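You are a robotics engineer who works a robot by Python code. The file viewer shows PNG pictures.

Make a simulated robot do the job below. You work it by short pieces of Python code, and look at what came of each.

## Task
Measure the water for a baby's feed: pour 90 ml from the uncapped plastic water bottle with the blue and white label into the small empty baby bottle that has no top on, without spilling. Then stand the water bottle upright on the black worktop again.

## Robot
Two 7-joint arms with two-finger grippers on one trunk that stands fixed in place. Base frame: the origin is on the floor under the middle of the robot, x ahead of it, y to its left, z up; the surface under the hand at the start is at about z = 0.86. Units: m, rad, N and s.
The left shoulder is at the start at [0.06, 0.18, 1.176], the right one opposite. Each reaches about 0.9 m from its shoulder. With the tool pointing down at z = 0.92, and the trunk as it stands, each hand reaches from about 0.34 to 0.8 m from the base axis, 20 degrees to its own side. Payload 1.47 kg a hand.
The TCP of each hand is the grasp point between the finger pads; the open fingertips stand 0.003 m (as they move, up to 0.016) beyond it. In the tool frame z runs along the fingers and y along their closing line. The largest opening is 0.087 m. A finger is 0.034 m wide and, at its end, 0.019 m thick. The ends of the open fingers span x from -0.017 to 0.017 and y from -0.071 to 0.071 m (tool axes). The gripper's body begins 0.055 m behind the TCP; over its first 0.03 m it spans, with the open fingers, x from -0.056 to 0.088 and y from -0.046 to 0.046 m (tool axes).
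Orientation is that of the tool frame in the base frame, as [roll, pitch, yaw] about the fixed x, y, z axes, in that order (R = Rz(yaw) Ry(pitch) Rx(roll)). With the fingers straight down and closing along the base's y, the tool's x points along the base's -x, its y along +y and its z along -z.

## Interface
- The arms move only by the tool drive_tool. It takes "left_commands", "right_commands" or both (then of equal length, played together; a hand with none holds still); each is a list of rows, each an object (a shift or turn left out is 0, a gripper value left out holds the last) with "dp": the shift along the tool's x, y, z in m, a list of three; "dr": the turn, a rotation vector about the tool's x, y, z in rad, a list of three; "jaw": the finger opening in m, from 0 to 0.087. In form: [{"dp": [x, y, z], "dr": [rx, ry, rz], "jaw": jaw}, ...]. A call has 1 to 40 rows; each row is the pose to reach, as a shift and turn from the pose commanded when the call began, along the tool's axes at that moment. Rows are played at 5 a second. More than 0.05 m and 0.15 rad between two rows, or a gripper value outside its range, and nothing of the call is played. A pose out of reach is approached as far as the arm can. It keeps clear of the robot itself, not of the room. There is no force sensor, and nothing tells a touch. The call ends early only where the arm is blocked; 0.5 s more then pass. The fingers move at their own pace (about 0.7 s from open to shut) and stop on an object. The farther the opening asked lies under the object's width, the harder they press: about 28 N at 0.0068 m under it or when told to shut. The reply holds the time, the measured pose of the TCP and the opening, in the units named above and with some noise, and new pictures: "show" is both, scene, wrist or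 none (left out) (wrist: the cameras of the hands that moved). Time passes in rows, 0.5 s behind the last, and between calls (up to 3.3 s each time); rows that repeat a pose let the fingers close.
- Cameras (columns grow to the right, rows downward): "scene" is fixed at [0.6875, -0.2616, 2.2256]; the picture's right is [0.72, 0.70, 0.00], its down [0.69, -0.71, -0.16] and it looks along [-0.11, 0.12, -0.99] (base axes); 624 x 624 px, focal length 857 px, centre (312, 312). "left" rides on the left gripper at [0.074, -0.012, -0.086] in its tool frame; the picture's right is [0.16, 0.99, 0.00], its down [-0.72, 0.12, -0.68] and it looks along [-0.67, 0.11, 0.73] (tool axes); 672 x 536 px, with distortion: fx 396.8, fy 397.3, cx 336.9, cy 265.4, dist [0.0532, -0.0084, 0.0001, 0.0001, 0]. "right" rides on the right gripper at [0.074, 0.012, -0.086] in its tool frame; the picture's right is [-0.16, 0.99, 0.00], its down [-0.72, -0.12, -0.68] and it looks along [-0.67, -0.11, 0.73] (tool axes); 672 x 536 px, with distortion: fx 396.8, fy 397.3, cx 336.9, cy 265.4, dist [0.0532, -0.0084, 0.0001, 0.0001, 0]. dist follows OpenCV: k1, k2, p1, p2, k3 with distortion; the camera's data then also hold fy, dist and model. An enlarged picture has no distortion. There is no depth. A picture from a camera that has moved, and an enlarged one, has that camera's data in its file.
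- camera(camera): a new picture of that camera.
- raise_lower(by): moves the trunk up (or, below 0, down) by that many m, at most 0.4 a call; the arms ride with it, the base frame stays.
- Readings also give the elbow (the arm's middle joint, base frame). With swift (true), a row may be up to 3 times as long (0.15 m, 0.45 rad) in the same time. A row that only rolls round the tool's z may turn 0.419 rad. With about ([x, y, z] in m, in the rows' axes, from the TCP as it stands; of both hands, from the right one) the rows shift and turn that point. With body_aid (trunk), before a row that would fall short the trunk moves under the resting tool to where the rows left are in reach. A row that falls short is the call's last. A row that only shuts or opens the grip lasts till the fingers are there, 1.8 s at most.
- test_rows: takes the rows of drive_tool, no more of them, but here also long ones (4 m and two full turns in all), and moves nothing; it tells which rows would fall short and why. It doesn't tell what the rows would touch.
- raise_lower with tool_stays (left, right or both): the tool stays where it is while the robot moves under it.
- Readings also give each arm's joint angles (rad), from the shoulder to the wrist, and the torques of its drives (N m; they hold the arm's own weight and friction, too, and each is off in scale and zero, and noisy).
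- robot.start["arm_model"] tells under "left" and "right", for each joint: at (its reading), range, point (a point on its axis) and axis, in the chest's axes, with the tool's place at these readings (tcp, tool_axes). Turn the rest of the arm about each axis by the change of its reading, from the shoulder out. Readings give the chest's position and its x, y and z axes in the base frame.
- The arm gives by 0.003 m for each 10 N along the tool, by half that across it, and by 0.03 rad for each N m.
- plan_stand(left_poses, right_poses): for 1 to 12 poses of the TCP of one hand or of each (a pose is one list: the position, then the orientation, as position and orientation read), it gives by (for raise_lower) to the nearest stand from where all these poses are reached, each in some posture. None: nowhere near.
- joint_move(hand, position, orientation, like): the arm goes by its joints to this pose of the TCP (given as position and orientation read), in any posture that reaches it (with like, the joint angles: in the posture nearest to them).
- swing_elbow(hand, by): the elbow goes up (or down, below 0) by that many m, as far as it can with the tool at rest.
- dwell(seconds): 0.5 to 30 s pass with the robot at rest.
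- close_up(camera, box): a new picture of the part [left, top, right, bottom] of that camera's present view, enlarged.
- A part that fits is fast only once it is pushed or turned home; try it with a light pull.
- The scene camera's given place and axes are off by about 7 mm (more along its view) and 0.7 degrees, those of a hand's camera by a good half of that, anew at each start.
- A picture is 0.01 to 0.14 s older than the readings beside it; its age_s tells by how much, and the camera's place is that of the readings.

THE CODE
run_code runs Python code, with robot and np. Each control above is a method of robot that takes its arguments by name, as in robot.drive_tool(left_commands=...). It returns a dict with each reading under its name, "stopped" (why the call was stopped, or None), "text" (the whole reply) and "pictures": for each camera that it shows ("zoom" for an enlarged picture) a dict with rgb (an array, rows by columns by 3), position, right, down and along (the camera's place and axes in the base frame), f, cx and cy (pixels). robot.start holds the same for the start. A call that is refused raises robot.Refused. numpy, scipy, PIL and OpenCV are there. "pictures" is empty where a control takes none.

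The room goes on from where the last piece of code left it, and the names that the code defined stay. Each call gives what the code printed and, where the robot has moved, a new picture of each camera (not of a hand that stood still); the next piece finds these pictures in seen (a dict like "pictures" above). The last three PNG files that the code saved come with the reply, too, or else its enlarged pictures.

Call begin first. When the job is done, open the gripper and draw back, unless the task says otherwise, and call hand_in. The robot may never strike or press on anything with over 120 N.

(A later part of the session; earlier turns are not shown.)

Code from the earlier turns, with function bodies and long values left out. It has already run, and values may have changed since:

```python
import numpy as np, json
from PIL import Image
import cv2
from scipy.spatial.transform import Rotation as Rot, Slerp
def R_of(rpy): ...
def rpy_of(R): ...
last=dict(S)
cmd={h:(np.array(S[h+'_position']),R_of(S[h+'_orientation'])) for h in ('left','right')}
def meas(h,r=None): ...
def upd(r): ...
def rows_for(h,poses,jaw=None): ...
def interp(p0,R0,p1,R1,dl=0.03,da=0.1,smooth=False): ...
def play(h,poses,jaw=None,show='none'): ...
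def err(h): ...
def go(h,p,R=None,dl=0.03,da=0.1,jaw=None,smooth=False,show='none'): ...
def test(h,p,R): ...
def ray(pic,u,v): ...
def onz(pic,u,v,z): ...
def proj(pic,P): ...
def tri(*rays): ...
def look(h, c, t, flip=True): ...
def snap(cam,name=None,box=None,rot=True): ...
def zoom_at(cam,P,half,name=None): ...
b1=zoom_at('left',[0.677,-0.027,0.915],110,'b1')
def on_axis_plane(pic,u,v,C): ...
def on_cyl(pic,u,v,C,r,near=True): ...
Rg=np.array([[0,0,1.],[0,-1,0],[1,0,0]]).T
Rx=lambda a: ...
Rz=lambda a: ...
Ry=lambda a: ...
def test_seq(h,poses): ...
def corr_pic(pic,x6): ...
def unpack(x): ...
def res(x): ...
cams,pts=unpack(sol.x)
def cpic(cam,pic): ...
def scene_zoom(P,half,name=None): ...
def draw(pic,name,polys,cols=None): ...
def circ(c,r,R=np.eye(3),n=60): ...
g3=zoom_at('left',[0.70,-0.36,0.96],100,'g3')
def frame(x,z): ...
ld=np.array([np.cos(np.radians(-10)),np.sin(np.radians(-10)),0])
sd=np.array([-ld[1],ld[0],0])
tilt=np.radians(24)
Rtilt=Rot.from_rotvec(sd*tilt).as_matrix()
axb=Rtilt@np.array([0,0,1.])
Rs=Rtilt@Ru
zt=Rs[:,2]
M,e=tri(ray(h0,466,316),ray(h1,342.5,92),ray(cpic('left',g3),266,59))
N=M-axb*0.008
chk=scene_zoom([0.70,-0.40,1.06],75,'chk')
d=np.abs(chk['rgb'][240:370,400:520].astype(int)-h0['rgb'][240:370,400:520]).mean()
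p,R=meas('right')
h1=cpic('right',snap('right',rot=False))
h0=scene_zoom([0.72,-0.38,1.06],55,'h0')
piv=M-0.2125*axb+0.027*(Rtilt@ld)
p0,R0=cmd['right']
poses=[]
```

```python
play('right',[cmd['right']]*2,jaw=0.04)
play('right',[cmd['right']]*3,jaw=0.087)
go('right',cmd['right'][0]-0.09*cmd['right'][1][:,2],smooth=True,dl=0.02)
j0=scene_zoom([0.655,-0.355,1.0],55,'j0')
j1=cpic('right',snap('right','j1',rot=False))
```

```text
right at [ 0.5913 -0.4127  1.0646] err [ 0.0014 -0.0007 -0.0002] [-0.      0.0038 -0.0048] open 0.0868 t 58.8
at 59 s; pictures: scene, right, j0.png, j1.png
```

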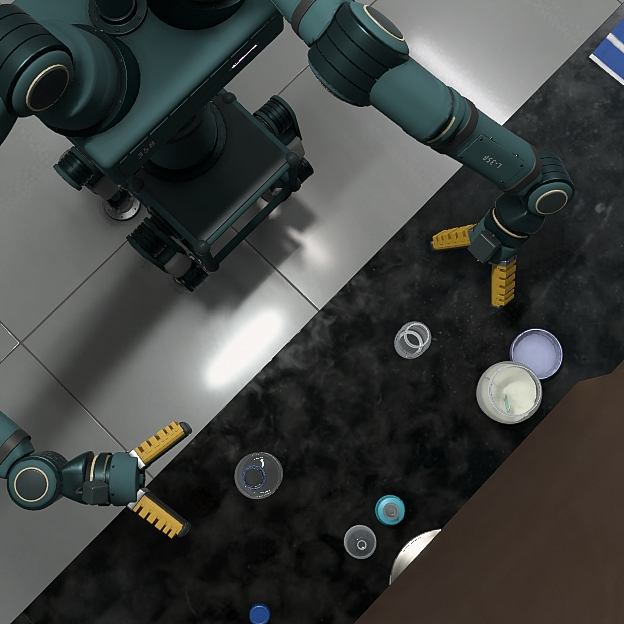

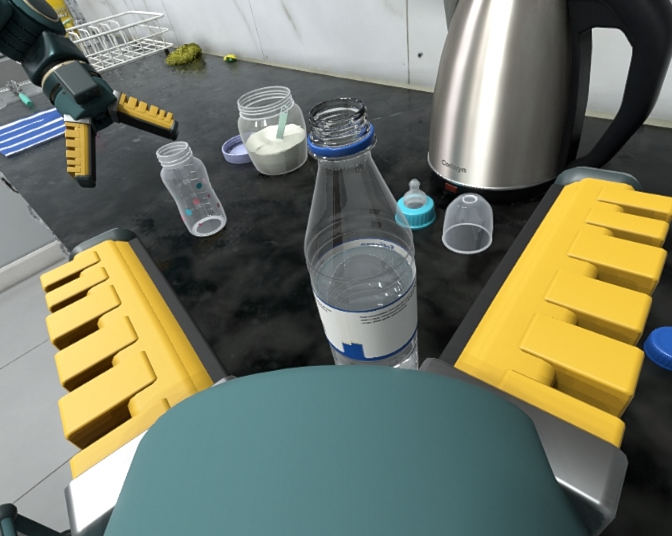

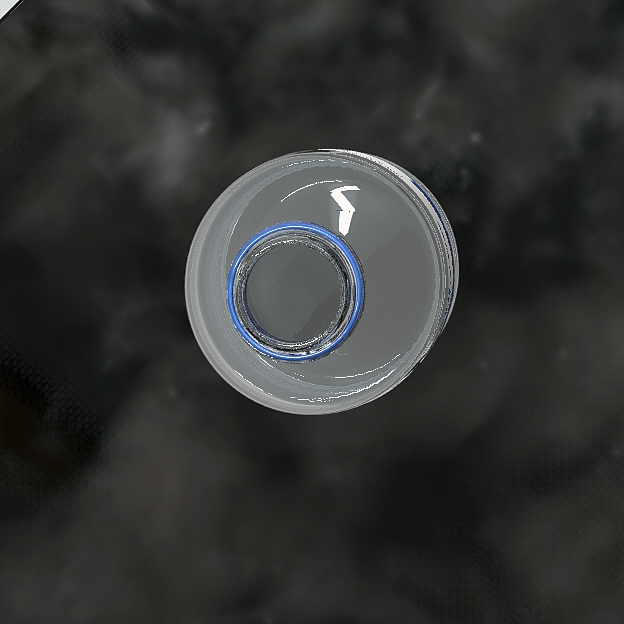

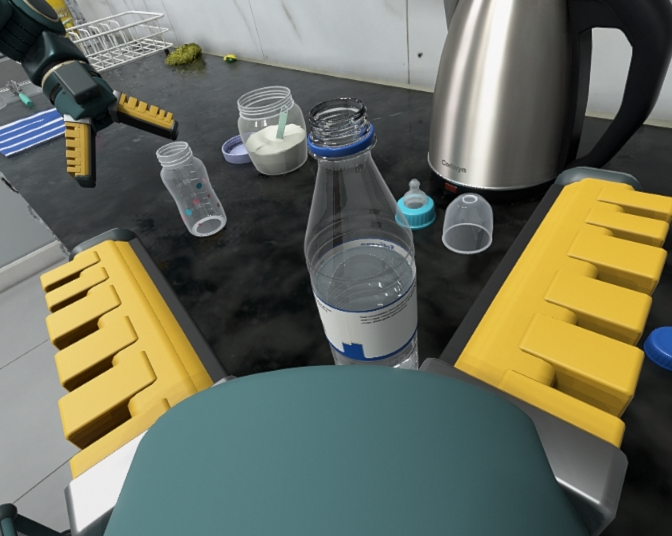

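```python
def blue_ring(pic):
    im=pic['rgb'].astype(int); m=(im[...,2]-im[...,0]>45)&(im[...,2]>100)
    ys,xs=np.nonzero(m); P=np.c_[xs,ys].astype(float)
    rng=np.random.default_rng(0); r0=0.0148*pic['f']/1.17; best=(0,None)
    for _ in range(400):
        a,b=P[rng.integers(len(P),size=2)]; d=np.linalg.norm(a-b)
        if d<r0*0.5 or d>2*r0: continue
        n=np.array([a[1]-b[1],b[0]-a[0]])/d; hh=np.sqrt(r0**2-d*d/4)
        for c in ((a+b)/2+n*hh,(a+b)/2-n*hh):
            k=(np.abs(np.linalg.norm(P-c,axis=1)-r0)<r0*0.09).sum()
            if k>best[0]: best=(k,c)
    c=best[1]
    for _ in range(3):
        Q=P[np.abs(np.linalg.norm(P-c,axis=1)-r0)<r0*0.14]
        s=np.linalg.lstsq(np.c_[2*Q,np.ones(len(Q))],(Q**2).sum(1),rcond=None)[0]; c=s[:2]
    return c,best[0]
def find_wb(P):
    pic=scene_zoom([P[0],P[1],1.06],45); c,k=blue_ring(pic); return onz(pic,c[0],c[1],1.059),k
W,k=find_wb([0.65,-0.353]); print(W,k)
go('right',[0.54,-0.39,1.04],Rz(np.radians(20))@Rg,smooth=True)
go('right',[0.54,W[1],0.947],Rg,smooth=True)
ok=True
for x in (0.565,0.585,0.605,0.63,W[0]+0.002):
    W2,k=find_wb(W); print('bottle',W2,k)
    if np.linalg.norm(W2-W)>0.004 or k<200: print('MOVED'); ok=False; break
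    go('right',[x,W[1],0.947],Rg,dl=0.01)
print(find_wb(W))
p,R=meas('right')
e0=scene_zoom(p-[0.02,0,0],65); draw(e0,'e0',[[p],circ(p,0.0324)])
```

```text
[ 0.65   -0.3499  1.059 ] 2767
right at [ 0.5415 -0.3913  1.0392] err [ 0.0015 -0.0013 -0.0008] [-0.0002  0.0018  0.0005] open 0.0868 t 60.6
right at [ 0.5418 -0.3499  0.9472] err [ 0.0018 -0.      0.0002] [ 0.0026  0.001  -0.0034] open 0.0868 t 62.3
bottle [ 0.65   -0.3499  1.059 ] 2755
right at [ 0.5648 -0.3504  0.95  ] err [-0.0002 -0.0005  0.003 ] [0.0007 0.0004 0.0006] open 0.0868 t 63.4
bottle [ 0.65   -0.3499  1.059 ] 2749
right at [ 0.5857 -0.3509  0.9483] err [ 0.0007 -0.001   0.0013] [ 0.0007  0.0004 -0.0014] open 0.0868 t 64.4
bottle [ 0.65   -0.3499  1.059 ] 2765
right at [ 0.6062 -0.351   0.9467] err [ 0.0012 -0.0011 -0.0003] [0.0021 0.0019 0.0016] open 0.0868 t 65.4
bottle [ 0.65   -0.3499  1.059 ] 2734
right at [ 0.6311 -0.3494  0.9471] err [0.0011 0.0005 0.0001] [0.0014 0.0012 0.0016] open 0.0868 t 66.4
bottle [ 0.65   -0.3499  1.059 ] 2699
right at [ 0.6532 -0.35    0.9464] err [ 0.0012 -0.0001 -0.0006] [0.0021 0.0019 0.0006] open 0.0868 t 67.5
(array([ 0.65  , -0.3499,  1.059 ]), np.int64(2730))
at 67 s; pictures: scene, right, e0.png
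```

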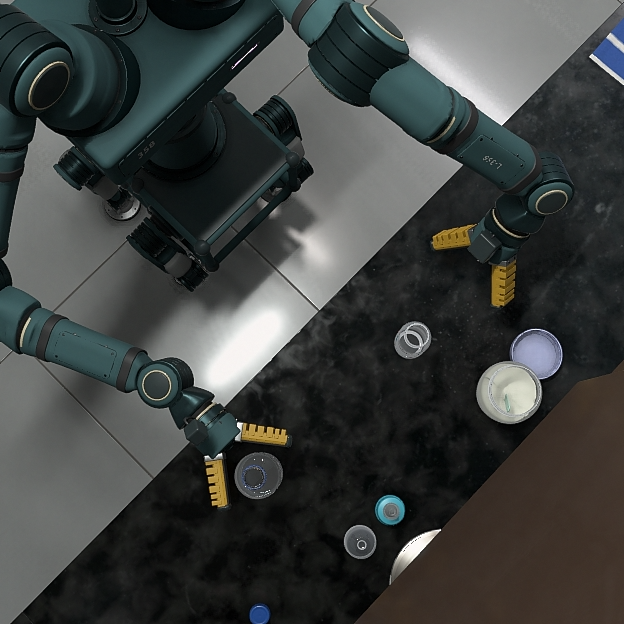

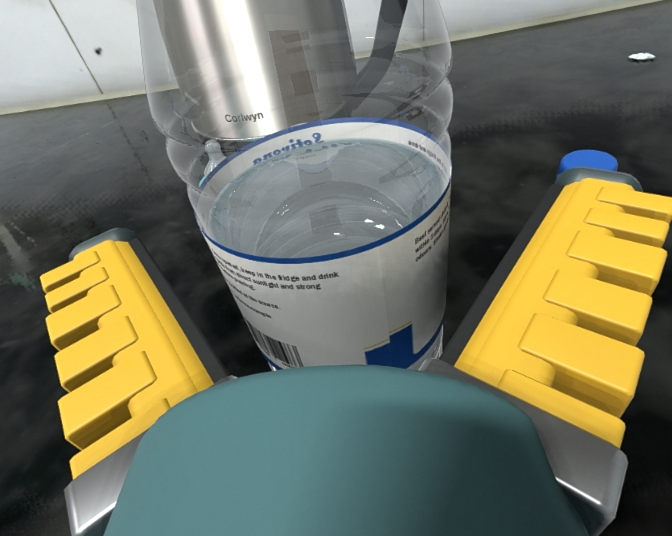

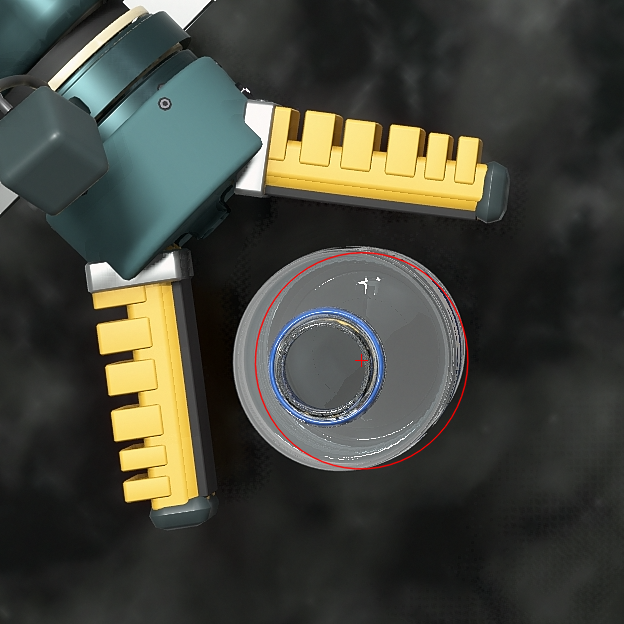

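```python
print(last['right_joint torques'])
play('right',[cmd['right']]*4,jaw=0.058); print(last['right_opening'],err('right'))
print(find_wb(W))
p,R=meas('right')
e0=scene_zoom(p-[0.02,0,0],65); draw(e0,'e0',[[p],circ(p,0.0324)])
```

```text
[-3.54, -15.25, 9.07, 5.85, -0.48, 0.32, 0.0]
0.06 (array([ 0.001 ,  0.0001, -0.0003]), array([ 0.0015,  0.001 , -0.0034]))
(array([ 0.65  , -0.3508,  1.059 ]), np.int64(2757))
at 69 s; pictures: scene, right, e0.png
```

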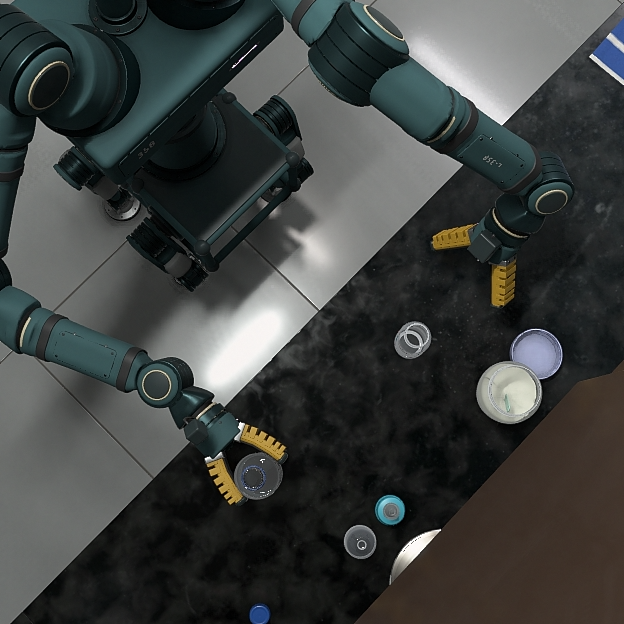

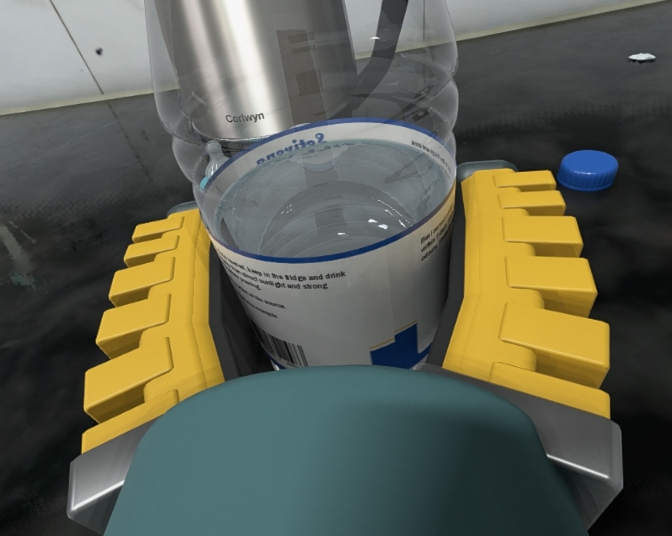

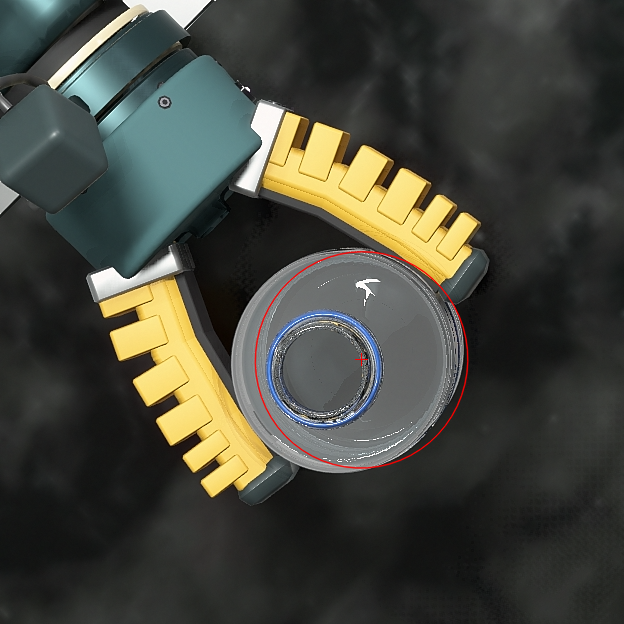

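```python
play('right',[cmd['right']]*2,jaw=0.054); print(last['right_opening'])
k0=cpic('right',snap('right','k0',rot=False))
GRASP=(cmd['right'][0].copy(),cmd['right'][1].copy())
go('right',cmd['right'][0]+[0,0,0.02],dl=0.005,smooth=True)
k1=cpic('right',snap('right','k1',rot=False))
print(last['right_joint torques'])
k2=zoom_at('left',[0.65,-0.35,0.97],100,'k2')
```

```text
0.0586
right at [ 0.6535 -0.3515  0.9671] err [ 0.0015 -0.0016  0.0001] [ 0.002   0.0019 -0.0024] open 0.0586 t 71.8
[-4.22, -16.49, 11.18, 6.01, -0.88, 0.56, 0.01]
at 72 s; pictures: scene, right, k0.png, k1.png, k2.png
```

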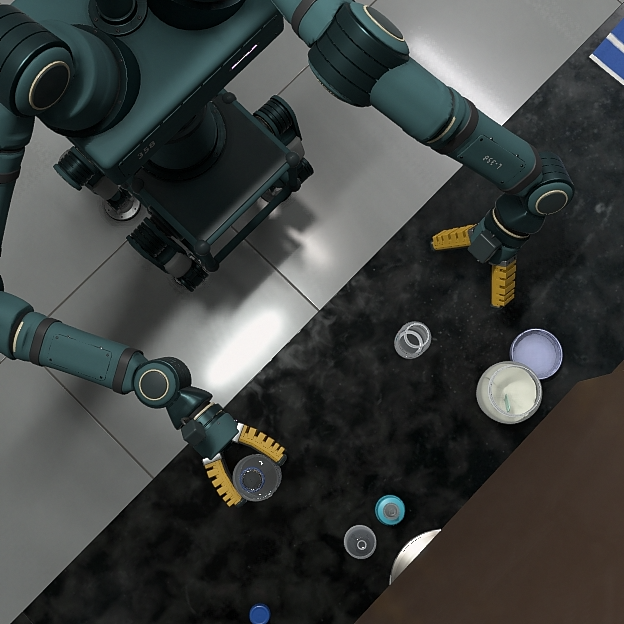

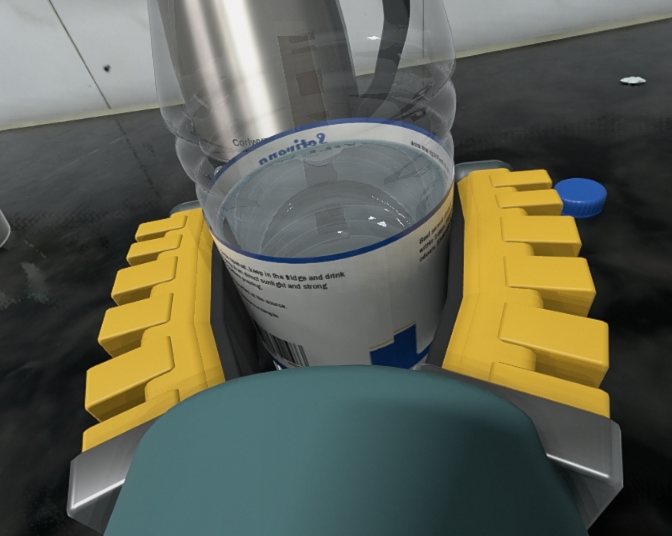

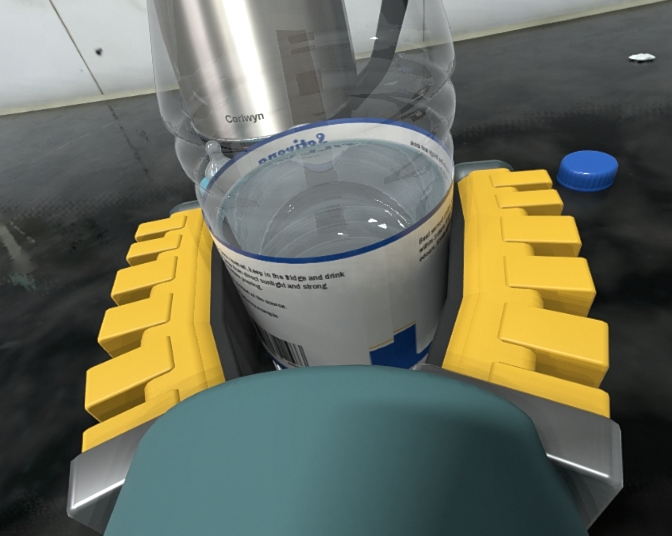

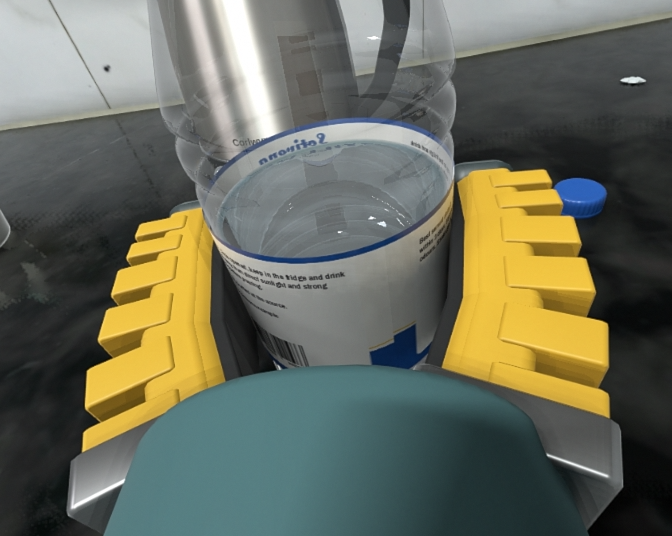

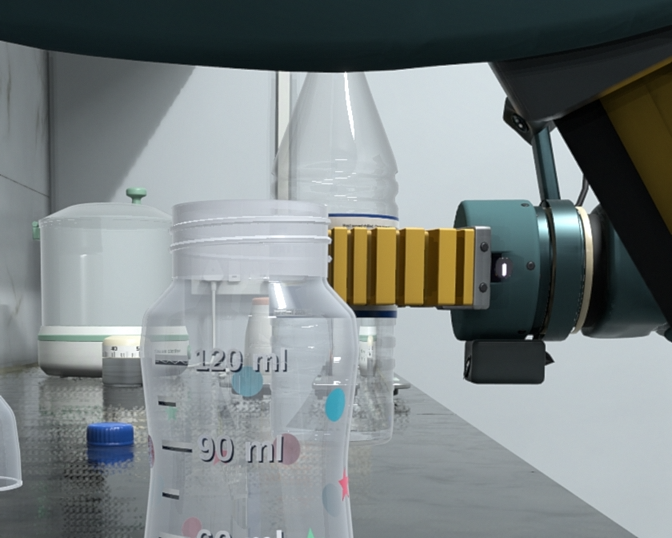

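```python
hh=np.array([0.001,0.006,0.135,0.150,0.164,0.176,0.189,0.212]); rr=np.array([0.026,0.0312,0.0313,0.0258,0.0204,0.0158,0.0112,0.0108])
H=np.linspace(0.001,0.212,845); RRr=np.interp(H,hh,rr); dH=H[1]-H[0]
def vol(theta,head=0.0):
    # volume below the horizontal plane through lip(+head); theta from vertical
    s,c=np.sin(theta),np.cos(theta)
    zl=0.212*c-0.0108*s+head
    u=np.clip((zl-H*c)/max(s,1e-6)/RRr,-1,1)
    A=RRr**2*(np.pi-np.arccos(u)+u*np.sqrt(1-u*u))
    return A.sum()*dH*1e6
V0=(np.pi*RRr[H<0.105]**2).sum()*dH*1e6; print('V0',V0,'cap',vol(0.001))
for t in range(66,92,2): print(t,[round(vol(np.radians(t),h_)) for h_ in (0,0.002,0.004,0.006)])
BM=pts['BM'].copy(); B1=cpic('left',b1)
for name,(u,v) in {'120':(274,181),'105':(271,217),'90':(278,258),'75':(274,300),'60':(276,343),'45':(268,379),'30':(274,414),'15':(268,446)}.items():
    print(name,on_cyl(B1,u,v,BM,0.0235))
for uv in [(275,40),(418,40),(278,100),(416,100),(250,140),(441,140),(247,190),(445,190),(253,270),(437,270),(254,300),(436,300),(247,380),(443,380),(249,440),(441,440)]:
    print(uv,np.array(on_axis_plane(B1,*uv,BM)))
```

```text
V0 316.26773100790905 cap 499.65353890389804
66 [478, 484, 489, 493]
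68 [472, 478, 484, 490]
70 [463, 471, 478, 485]
72 [452, 461, 470, 477]
74 [437, 448, 459, 468]
76 [418, 431, 444, 455]
78 [392, 408, 423, 437]
80 [357, 376, 394, 412]
82 [315, 336, 356, 376]
84 [270, 291, 313, 334]
86 [224, 245, 267, 289]
88 [178, 199, 221, 243]
90 [134, 154, 175, 197]
120 [ 0.6932 -0.0257  0.9356]
105 [ 0.6941 -0.0265  0.9272]
90 [ 0.6922 -0.0248  0.9178]
75 [ 0.6933 -0.0258  0.9078]
60 [ 0.6928 -0.0253  0.8976]
45 [ 0.6951 -0.0275  0.8884]
30 [ 0.6934 -0.0259  0.8803]
15 [ 0.6951 -0.0276  0.8719]
(275, 40) [0.0176 0.9691]
(418, 40) [-0.0172  0.9692]
(278, 100) [0.0169 0.9547]
(416, 100) [-0.0169  0.9548]
(250, 140) [0.0238 0.945 ]
(441, 140) [-0.0231  0.9451]
(247, 190) [0.0246 0.9328]
(445, 190) [-0.0243  0.933 ]
(253, 270) [0.0232 0.9129]
(437, 270) [-0.0226  0.9131]
(254, 300) [0.023  0.9053]
(436, 300) [-0.0225  0.9056]
(247, 380) [0.0249 0.885 ]
(443, 380) [-0.0246  0.8854]
(249, 440) [0.0245 0.8695]
(441, 440) [-0.0243  0.8699]
at 72 s; pictures: none, as the robot has not moved
```

```python
MOUTH_T=np.array([0.125,0.0,-0.003])
def pour_pose(lip,deg):
    R=Rx(-np.radians(deg))@Rg
    return np.array(lip)-R@(MOUTH_T+[0,-0.0108,0]),R
BMc=np.array([0.6775,-0.0431,0.9685])
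pa,Ra=pour_pose(BMc+[0,-0.03,0.04],70); print(pa)
pm=np.array([0.675,-0.26,1.0])
seq=[(pm,Rg),(pa,Ra),pour_pose(BMc+[0,-0.004,0.012],80),pour_pose(BMc+[0,-0.004,0.012],92)]
t=test_seq('right',seq); print(t)
if 'every row' in t:
    go('right',pm,Rg,dl=0.012,smooth=True)
    go('right',pa,Ra,dl=0.012,da=0.05,smooth=True)
    upd(robot.dwell(seconds=1.0))
    p,R=meas('right'); Mc=p+R@MOUTH_T
    Rm=R@np.array([[0,0,1.],[0,1,0],[-1,0,0]])
    m0=scene_zoom([0.6775,-0.06,0.99],40); draw(m0,'m0',[circ(Mc,0.0125,Rm),circ(BMc,0.0174)])
    m1=cpic('left',zoom_at('left',[0.6775,-0.055,0.985],70)); draw(m1,'m1',[circ(Mc,0.0125,Rm),circ(BMc,0.0174)])
    print(last['right_joint angles'],last['right_elbow'])
```

```text
[ 0.6805 -0.1943  0.9759]
every row is in reach
right at [ 0.6765 -0.2607  1.0003] err [ 0.0015 -0.0007  0.0003] [ 0.0005  0.0006 -0.0034] open 0.0586 t 74.6
right at [ 0.6812 -0.1948  0.9753] err [ 0.0007 -0.0005 -0.0006] [-0.0001  0.0002 -0.0017] open 0.0586 t 82.3
[0.972, 1.487, 1.005, 1.899, -0.483, -1.045, 0.661] [0.2902, -0.4501, 1.0775]
at 83 s; pictures: scene, right, m0.png, m1.png
```

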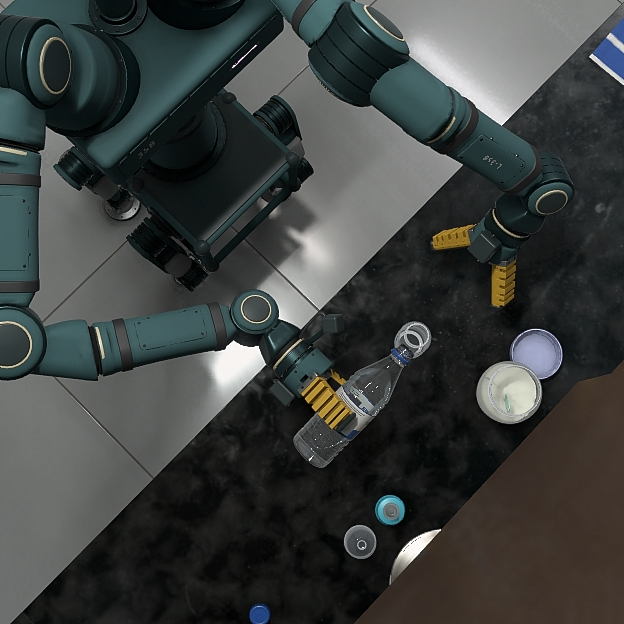

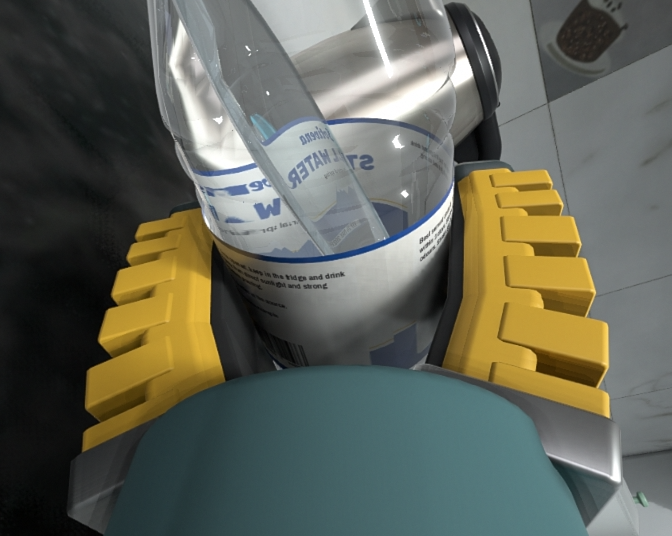

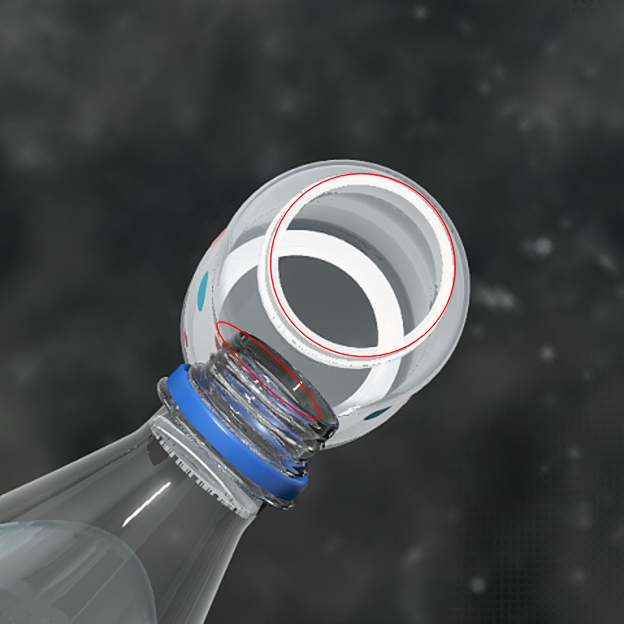

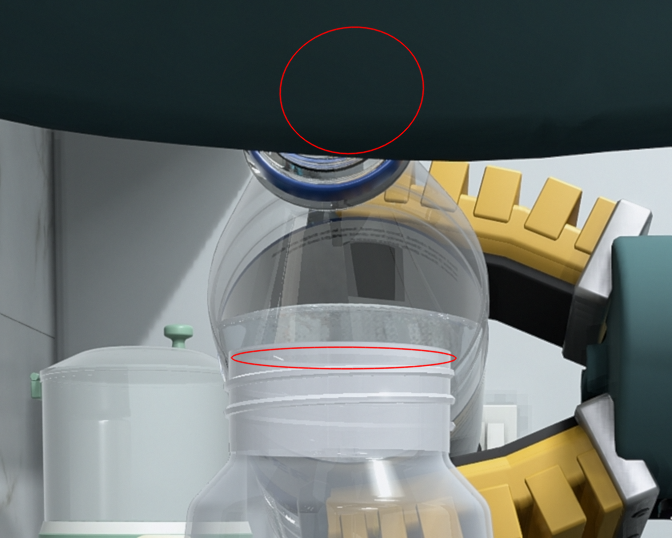

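```python
pL,RL=look('left',np.array([0.675,0.19,0.935]),[0.6775,-0.043,0.965])
print(pL,test('left',pL,RL))
go('left',pL,RL,smooth=True,dl=0.01,da=0.05)
upd(robot.dwell(seconds=0.5))
m1=cpic('left',zoom_at('left',[0.6775,-0.055,0.995],70)); draw(m1,'m1',[circ(Mc,0.0125,Rm),circ(BMc,0.0174)])
m2=cpic('left',zoom_at('left',[0.6775,-0.043,0.93],125,'m2'))
```

```text
[0.6765 0.0764 0.9459] every row is in reach
left at [0.678  0.0767 0.9473] err [0.0015 0.0003 0.0014] [ 0.002  -0.0003 -0.0016] open 0.0868 t 85.4
at 86 s; pictures: scene, left, m1.png, m2.png
```

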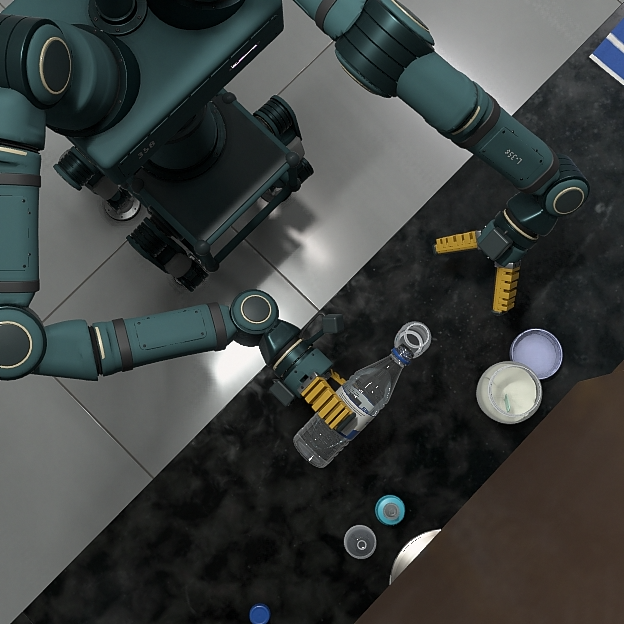

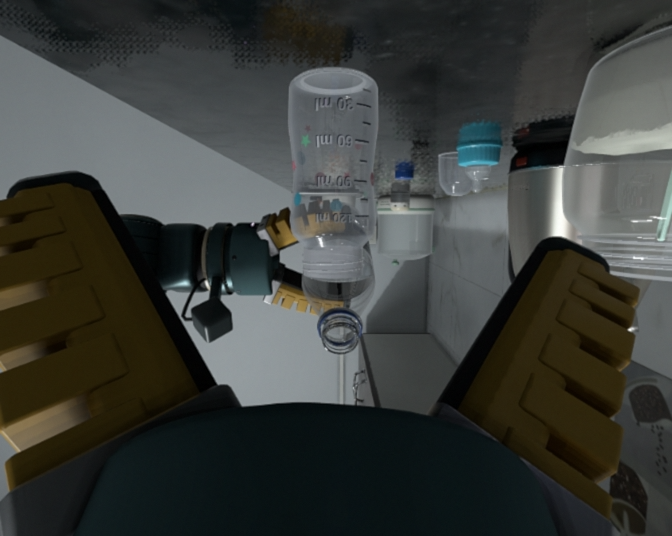

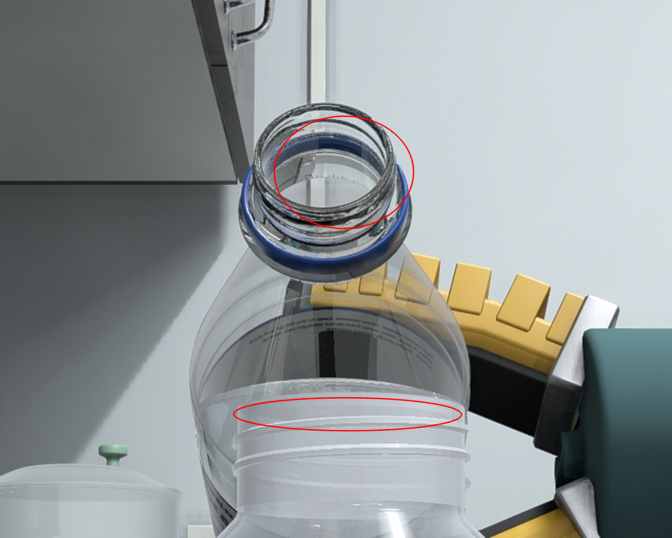

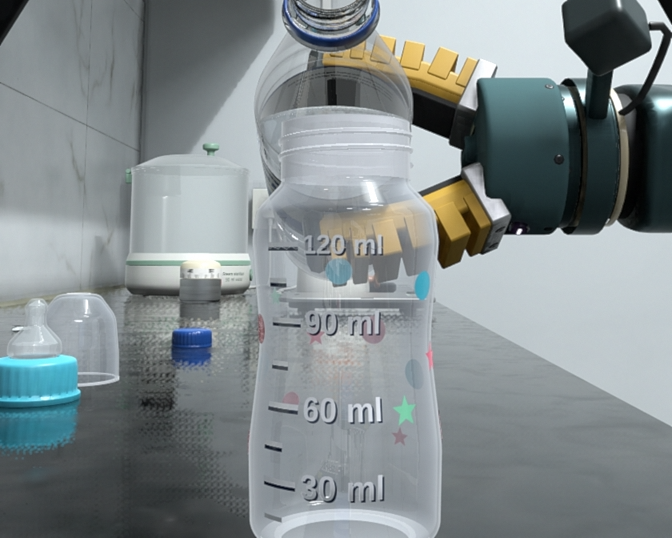

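```python
MOUTH_T=np.array([0.1255,0.001,0.001])
def views(tag='m'):
    p,R=meas('right'); Mc=p+R@MOUTH_T; Rm=R@np.array([[0,0,1.],[0,1,0],[-1,0,0]])
    a=scene_zoom([0.6775,-0.055,0.98],36); draw(a,tag+'0',[circ(Mc,0.0125,Rm),circ(BMc,0.0174)])
    b=cpic('left',zoom_at('left',[0.6775,-0.045,0.98],55)); draw(b,tag+'1',[circ(Mc,0.0125,Rm),circ(BMc,0.0174)])
    return a,b
go('right',*pour_pose(BMc+[0,-0.005,0.022],73),dl=0.005,da=0.02,smooth=True)
go('right',*pour_pose(BMc+[0,-0.005,0.016],77),dl=0.003,da=0.01,smooth=True)
upd(robot.dwell(seconds=1.0))
m0,m1=views()
m2=scene_zoom([0.6775,-0.11,0.98],60,'m2')
```

```text
right at [ 0.6768 -0.1727  0.9645] err [ 0.0003 -0.0017  0.0013] [ 0.0003  0.0002 -0.0027] open 0.0586 t 87.8
right at [ 0.6778 -0.1729  0.9665] err [ 0.0013 -0.0003  0.0007] [-0.0029 -0.0008 -0.003 ] open 0.0586 t 90.5
at 91 s; pictures: scene, right, m0.png, m1.png, m2.png
```

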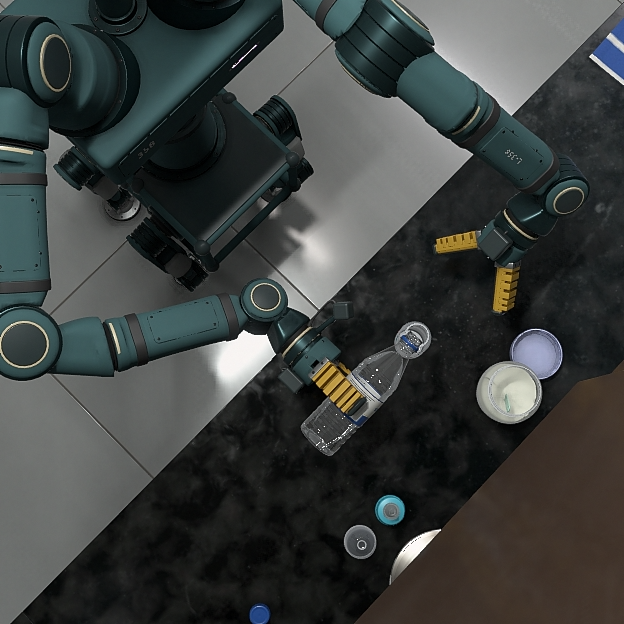

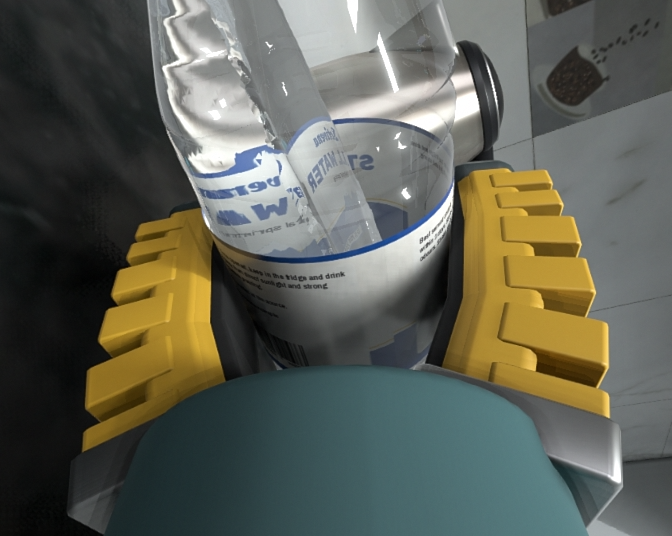

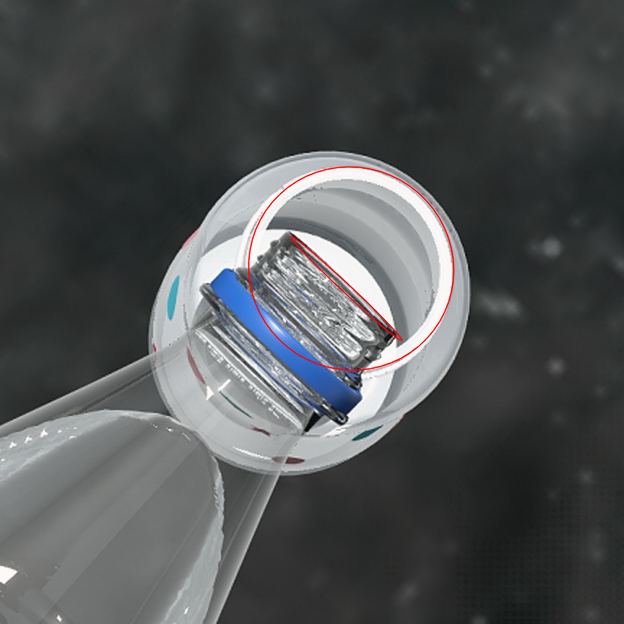

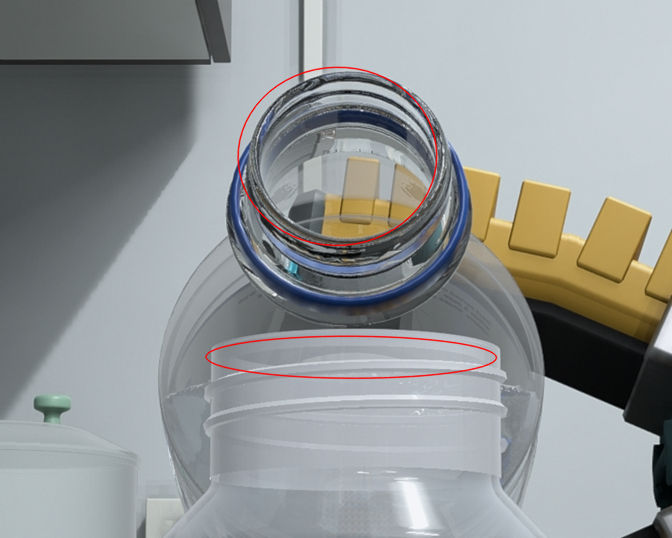

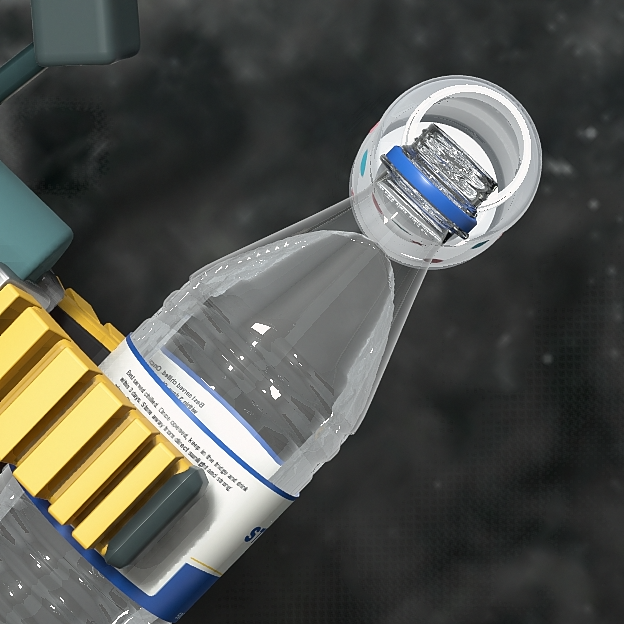

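```python
LIP=BMc+[-0.001,-0.004,0.0135]
go('right',*pour_pose(LIP,80),dl=0.002,da=0.007,smooth=True)
upd(robot.dwell(seconds=1.5))
m0,m1=views()
ref=cpic('left',zoom_at('left',[0.6775,-0.043,0.93],125,'m2'))
print(last['right_joint angles'],err('right'))
```

```text
right at [ 0.6776 -0.1722  0.97  ] err [0.0021 0.0002 0.0001] [-0.0015 -0.0018 -0.0011] open 0.0586 t 93.9
[0.906, 1.468, 0.942, 1.909, -0.475, -1.126, 0.532] (array([0.0021, 0.0002, 0.    ]), array([-0.0015, -0.0018, -0.0011]))
at 95 s; pictures: scene, right, m0.png, m1.png, m2.png
```

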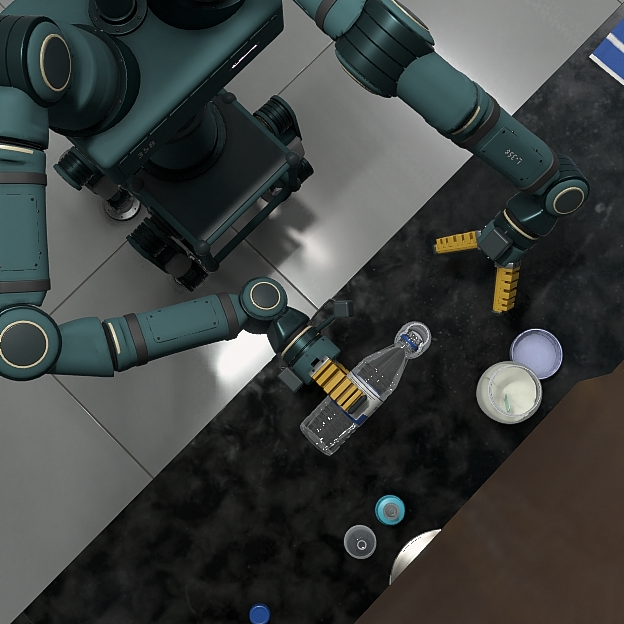

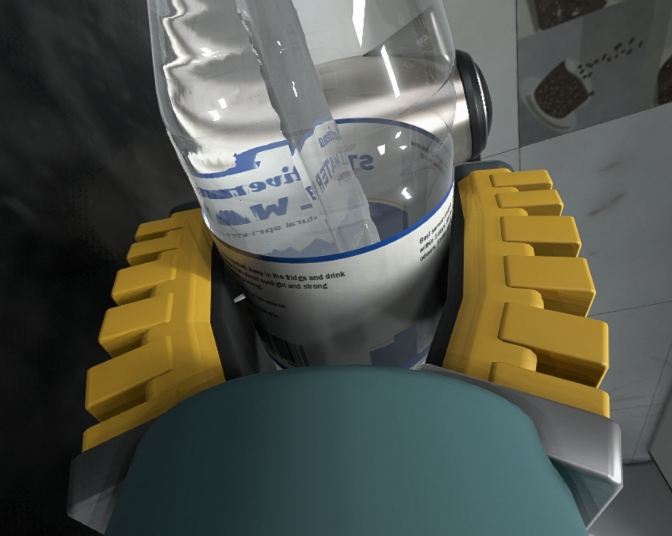

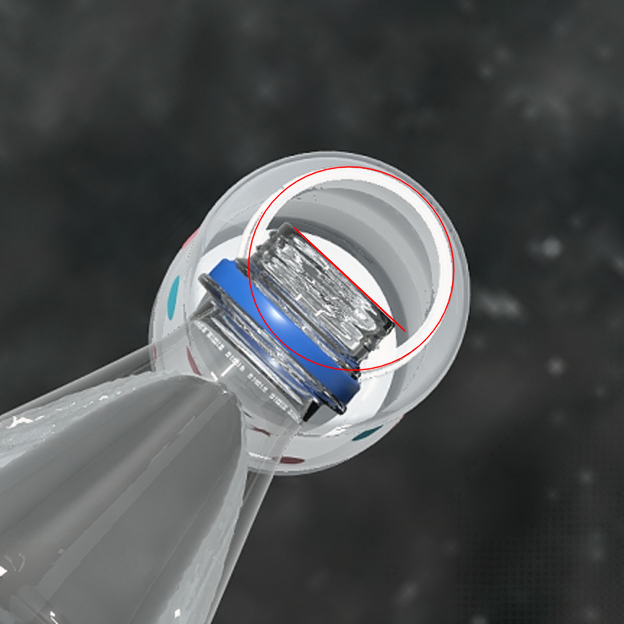

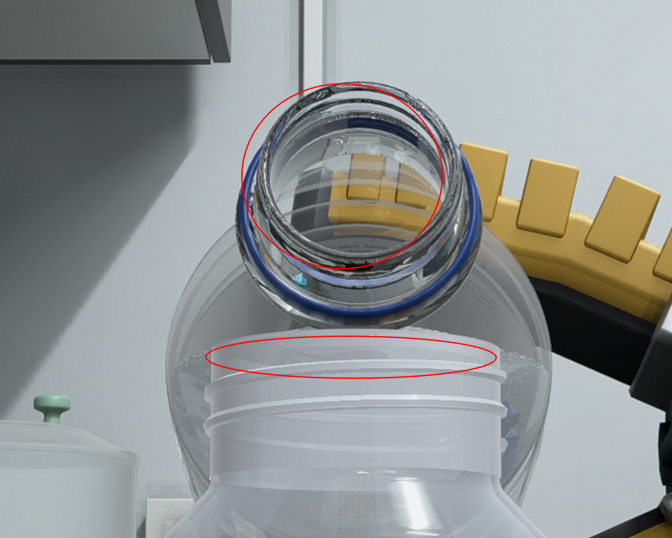

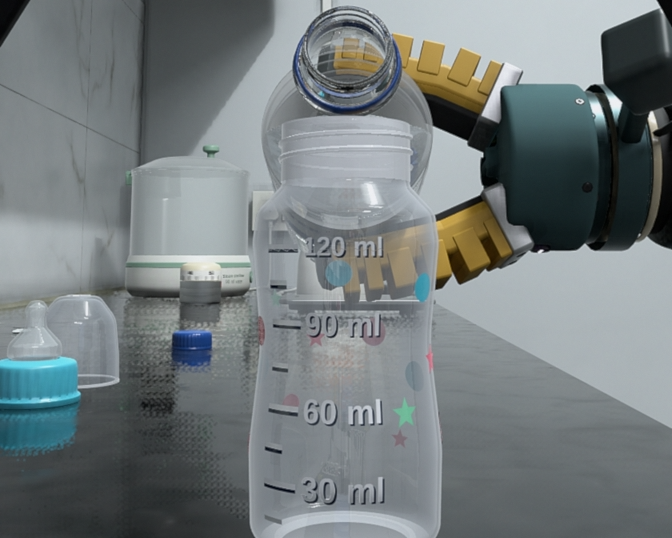

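```python
def tilt_rows(degs): return play('right',[pour_pose(LIP,d) for d in degs])
_pl=robot.camera(camera='left')['pictures']['left']
def box_for(pic,P,half):
    u,v=proj(pic,np.array(P))[0]; H_,W_=pic['rgb'].shape[:2]; hw=half*W_/H_
    u=np.clip(u,hw,W_-hw);v=np.clip(v,half,H_-half); return [u-hw,v-half,u+hw,v+half]
BOXL=box_for(_pl,[0.6775,-0.043,0.93],135)
BOXS=box_for(cpic('scene',robot.camera(camera='scene')['pictures']['scene']),[0.6775,-0.047,0.975],26)
def shot(): return cpic('left',snap('left',None,BOXL)),cpic('scene',snap('scene',None,BOXS)),last['t']
def sheet(shots,name):
    top=np.concatenate([s[0]['rgb'][:,196:496] for s in shots],1)
    bot=np.concatenate([cv2.resize(s[1]['rgb'],(300,300),interpolation=cv2.INTER_AREA) for s in shots],1)
    Image.fromarray(np.concatenate([top,bot],0)).save(name+'.png')
s_ref=shot(); shots=[]
tilt_rows([81.5,83,84,84.5]); shots.append(shot())
tilt_rows([84.6]); shots.append(shot())
tilt_rows([84.7]); shots.append(shot())
tilt_rows([82,79.5]); shots.append(shot())
upd(robot.dwell(seconds=1.5)); shots.append(shot())
print([s[2] for s in shots]); sheet(shots,'pulse1')
Image.fromarray(shots[2][1]['rgb']).save('p1s.png'); Image.fromarray(shots[-1][0]['rgb']).save('p1l.png')
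```

```text
[96.5, 96.9, 97.3, 98.2, 99.8]
at 100 s; pictures: scene, pulse1.png, p1s.png, p1l.png
```

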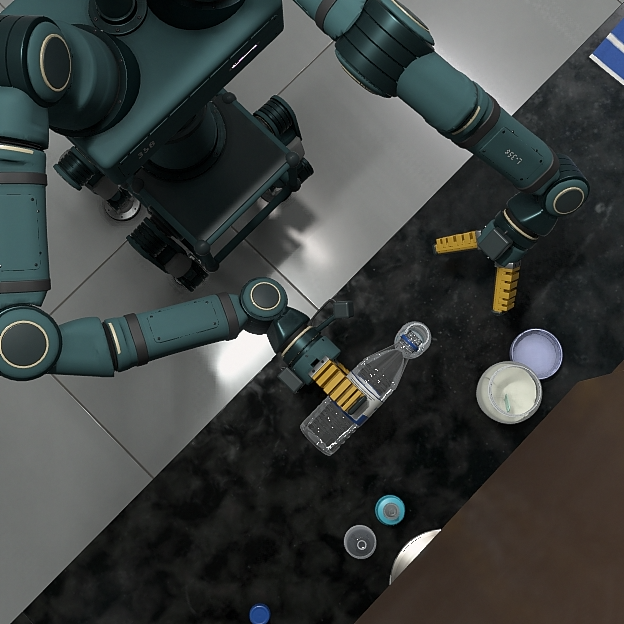

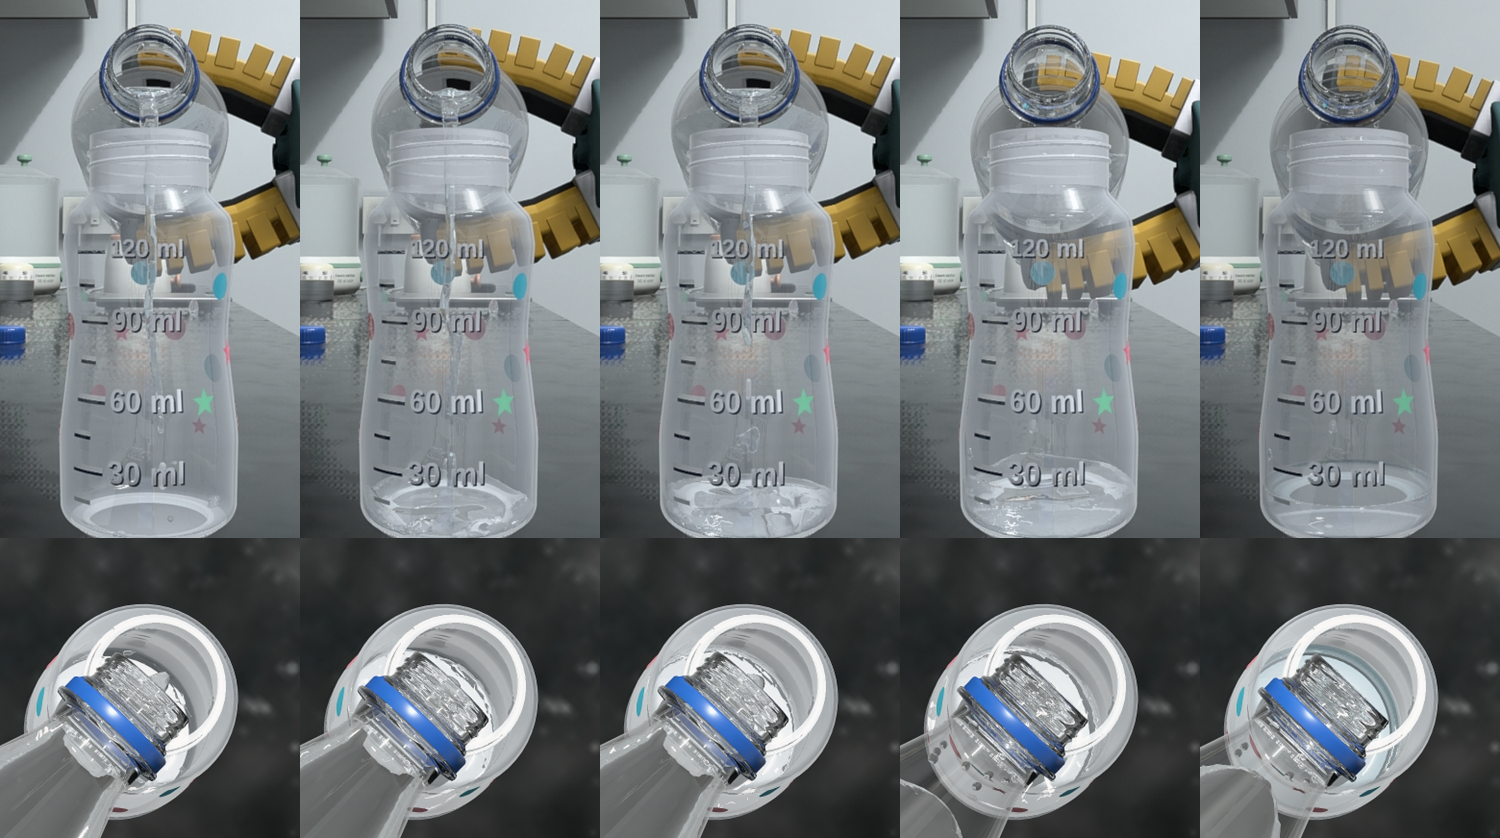

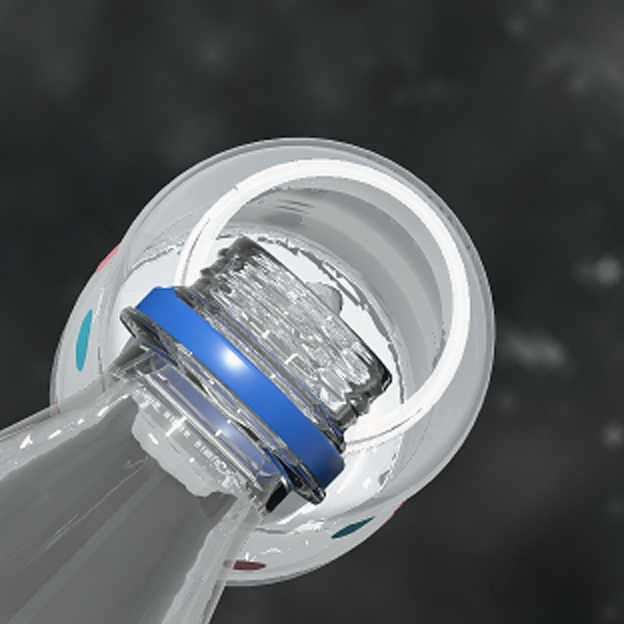

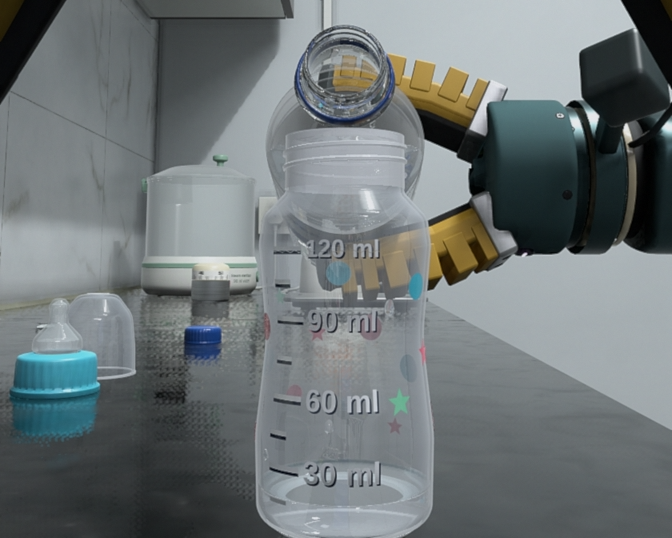

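```python
lv=cpic('left',zoom_at('left',[0.6775,-0.043,0.877],50,'lv'))
draw(lv,'lv2',[circ([0.6775,-0.0431,z],0.0235) for z in (0.8719,0.8803)])
q=scene_zoom([0.6775,-0.06,0.9],60,'q')
```

```text
at 100 s; pictures: lv.png, lv2.png, q.png
```

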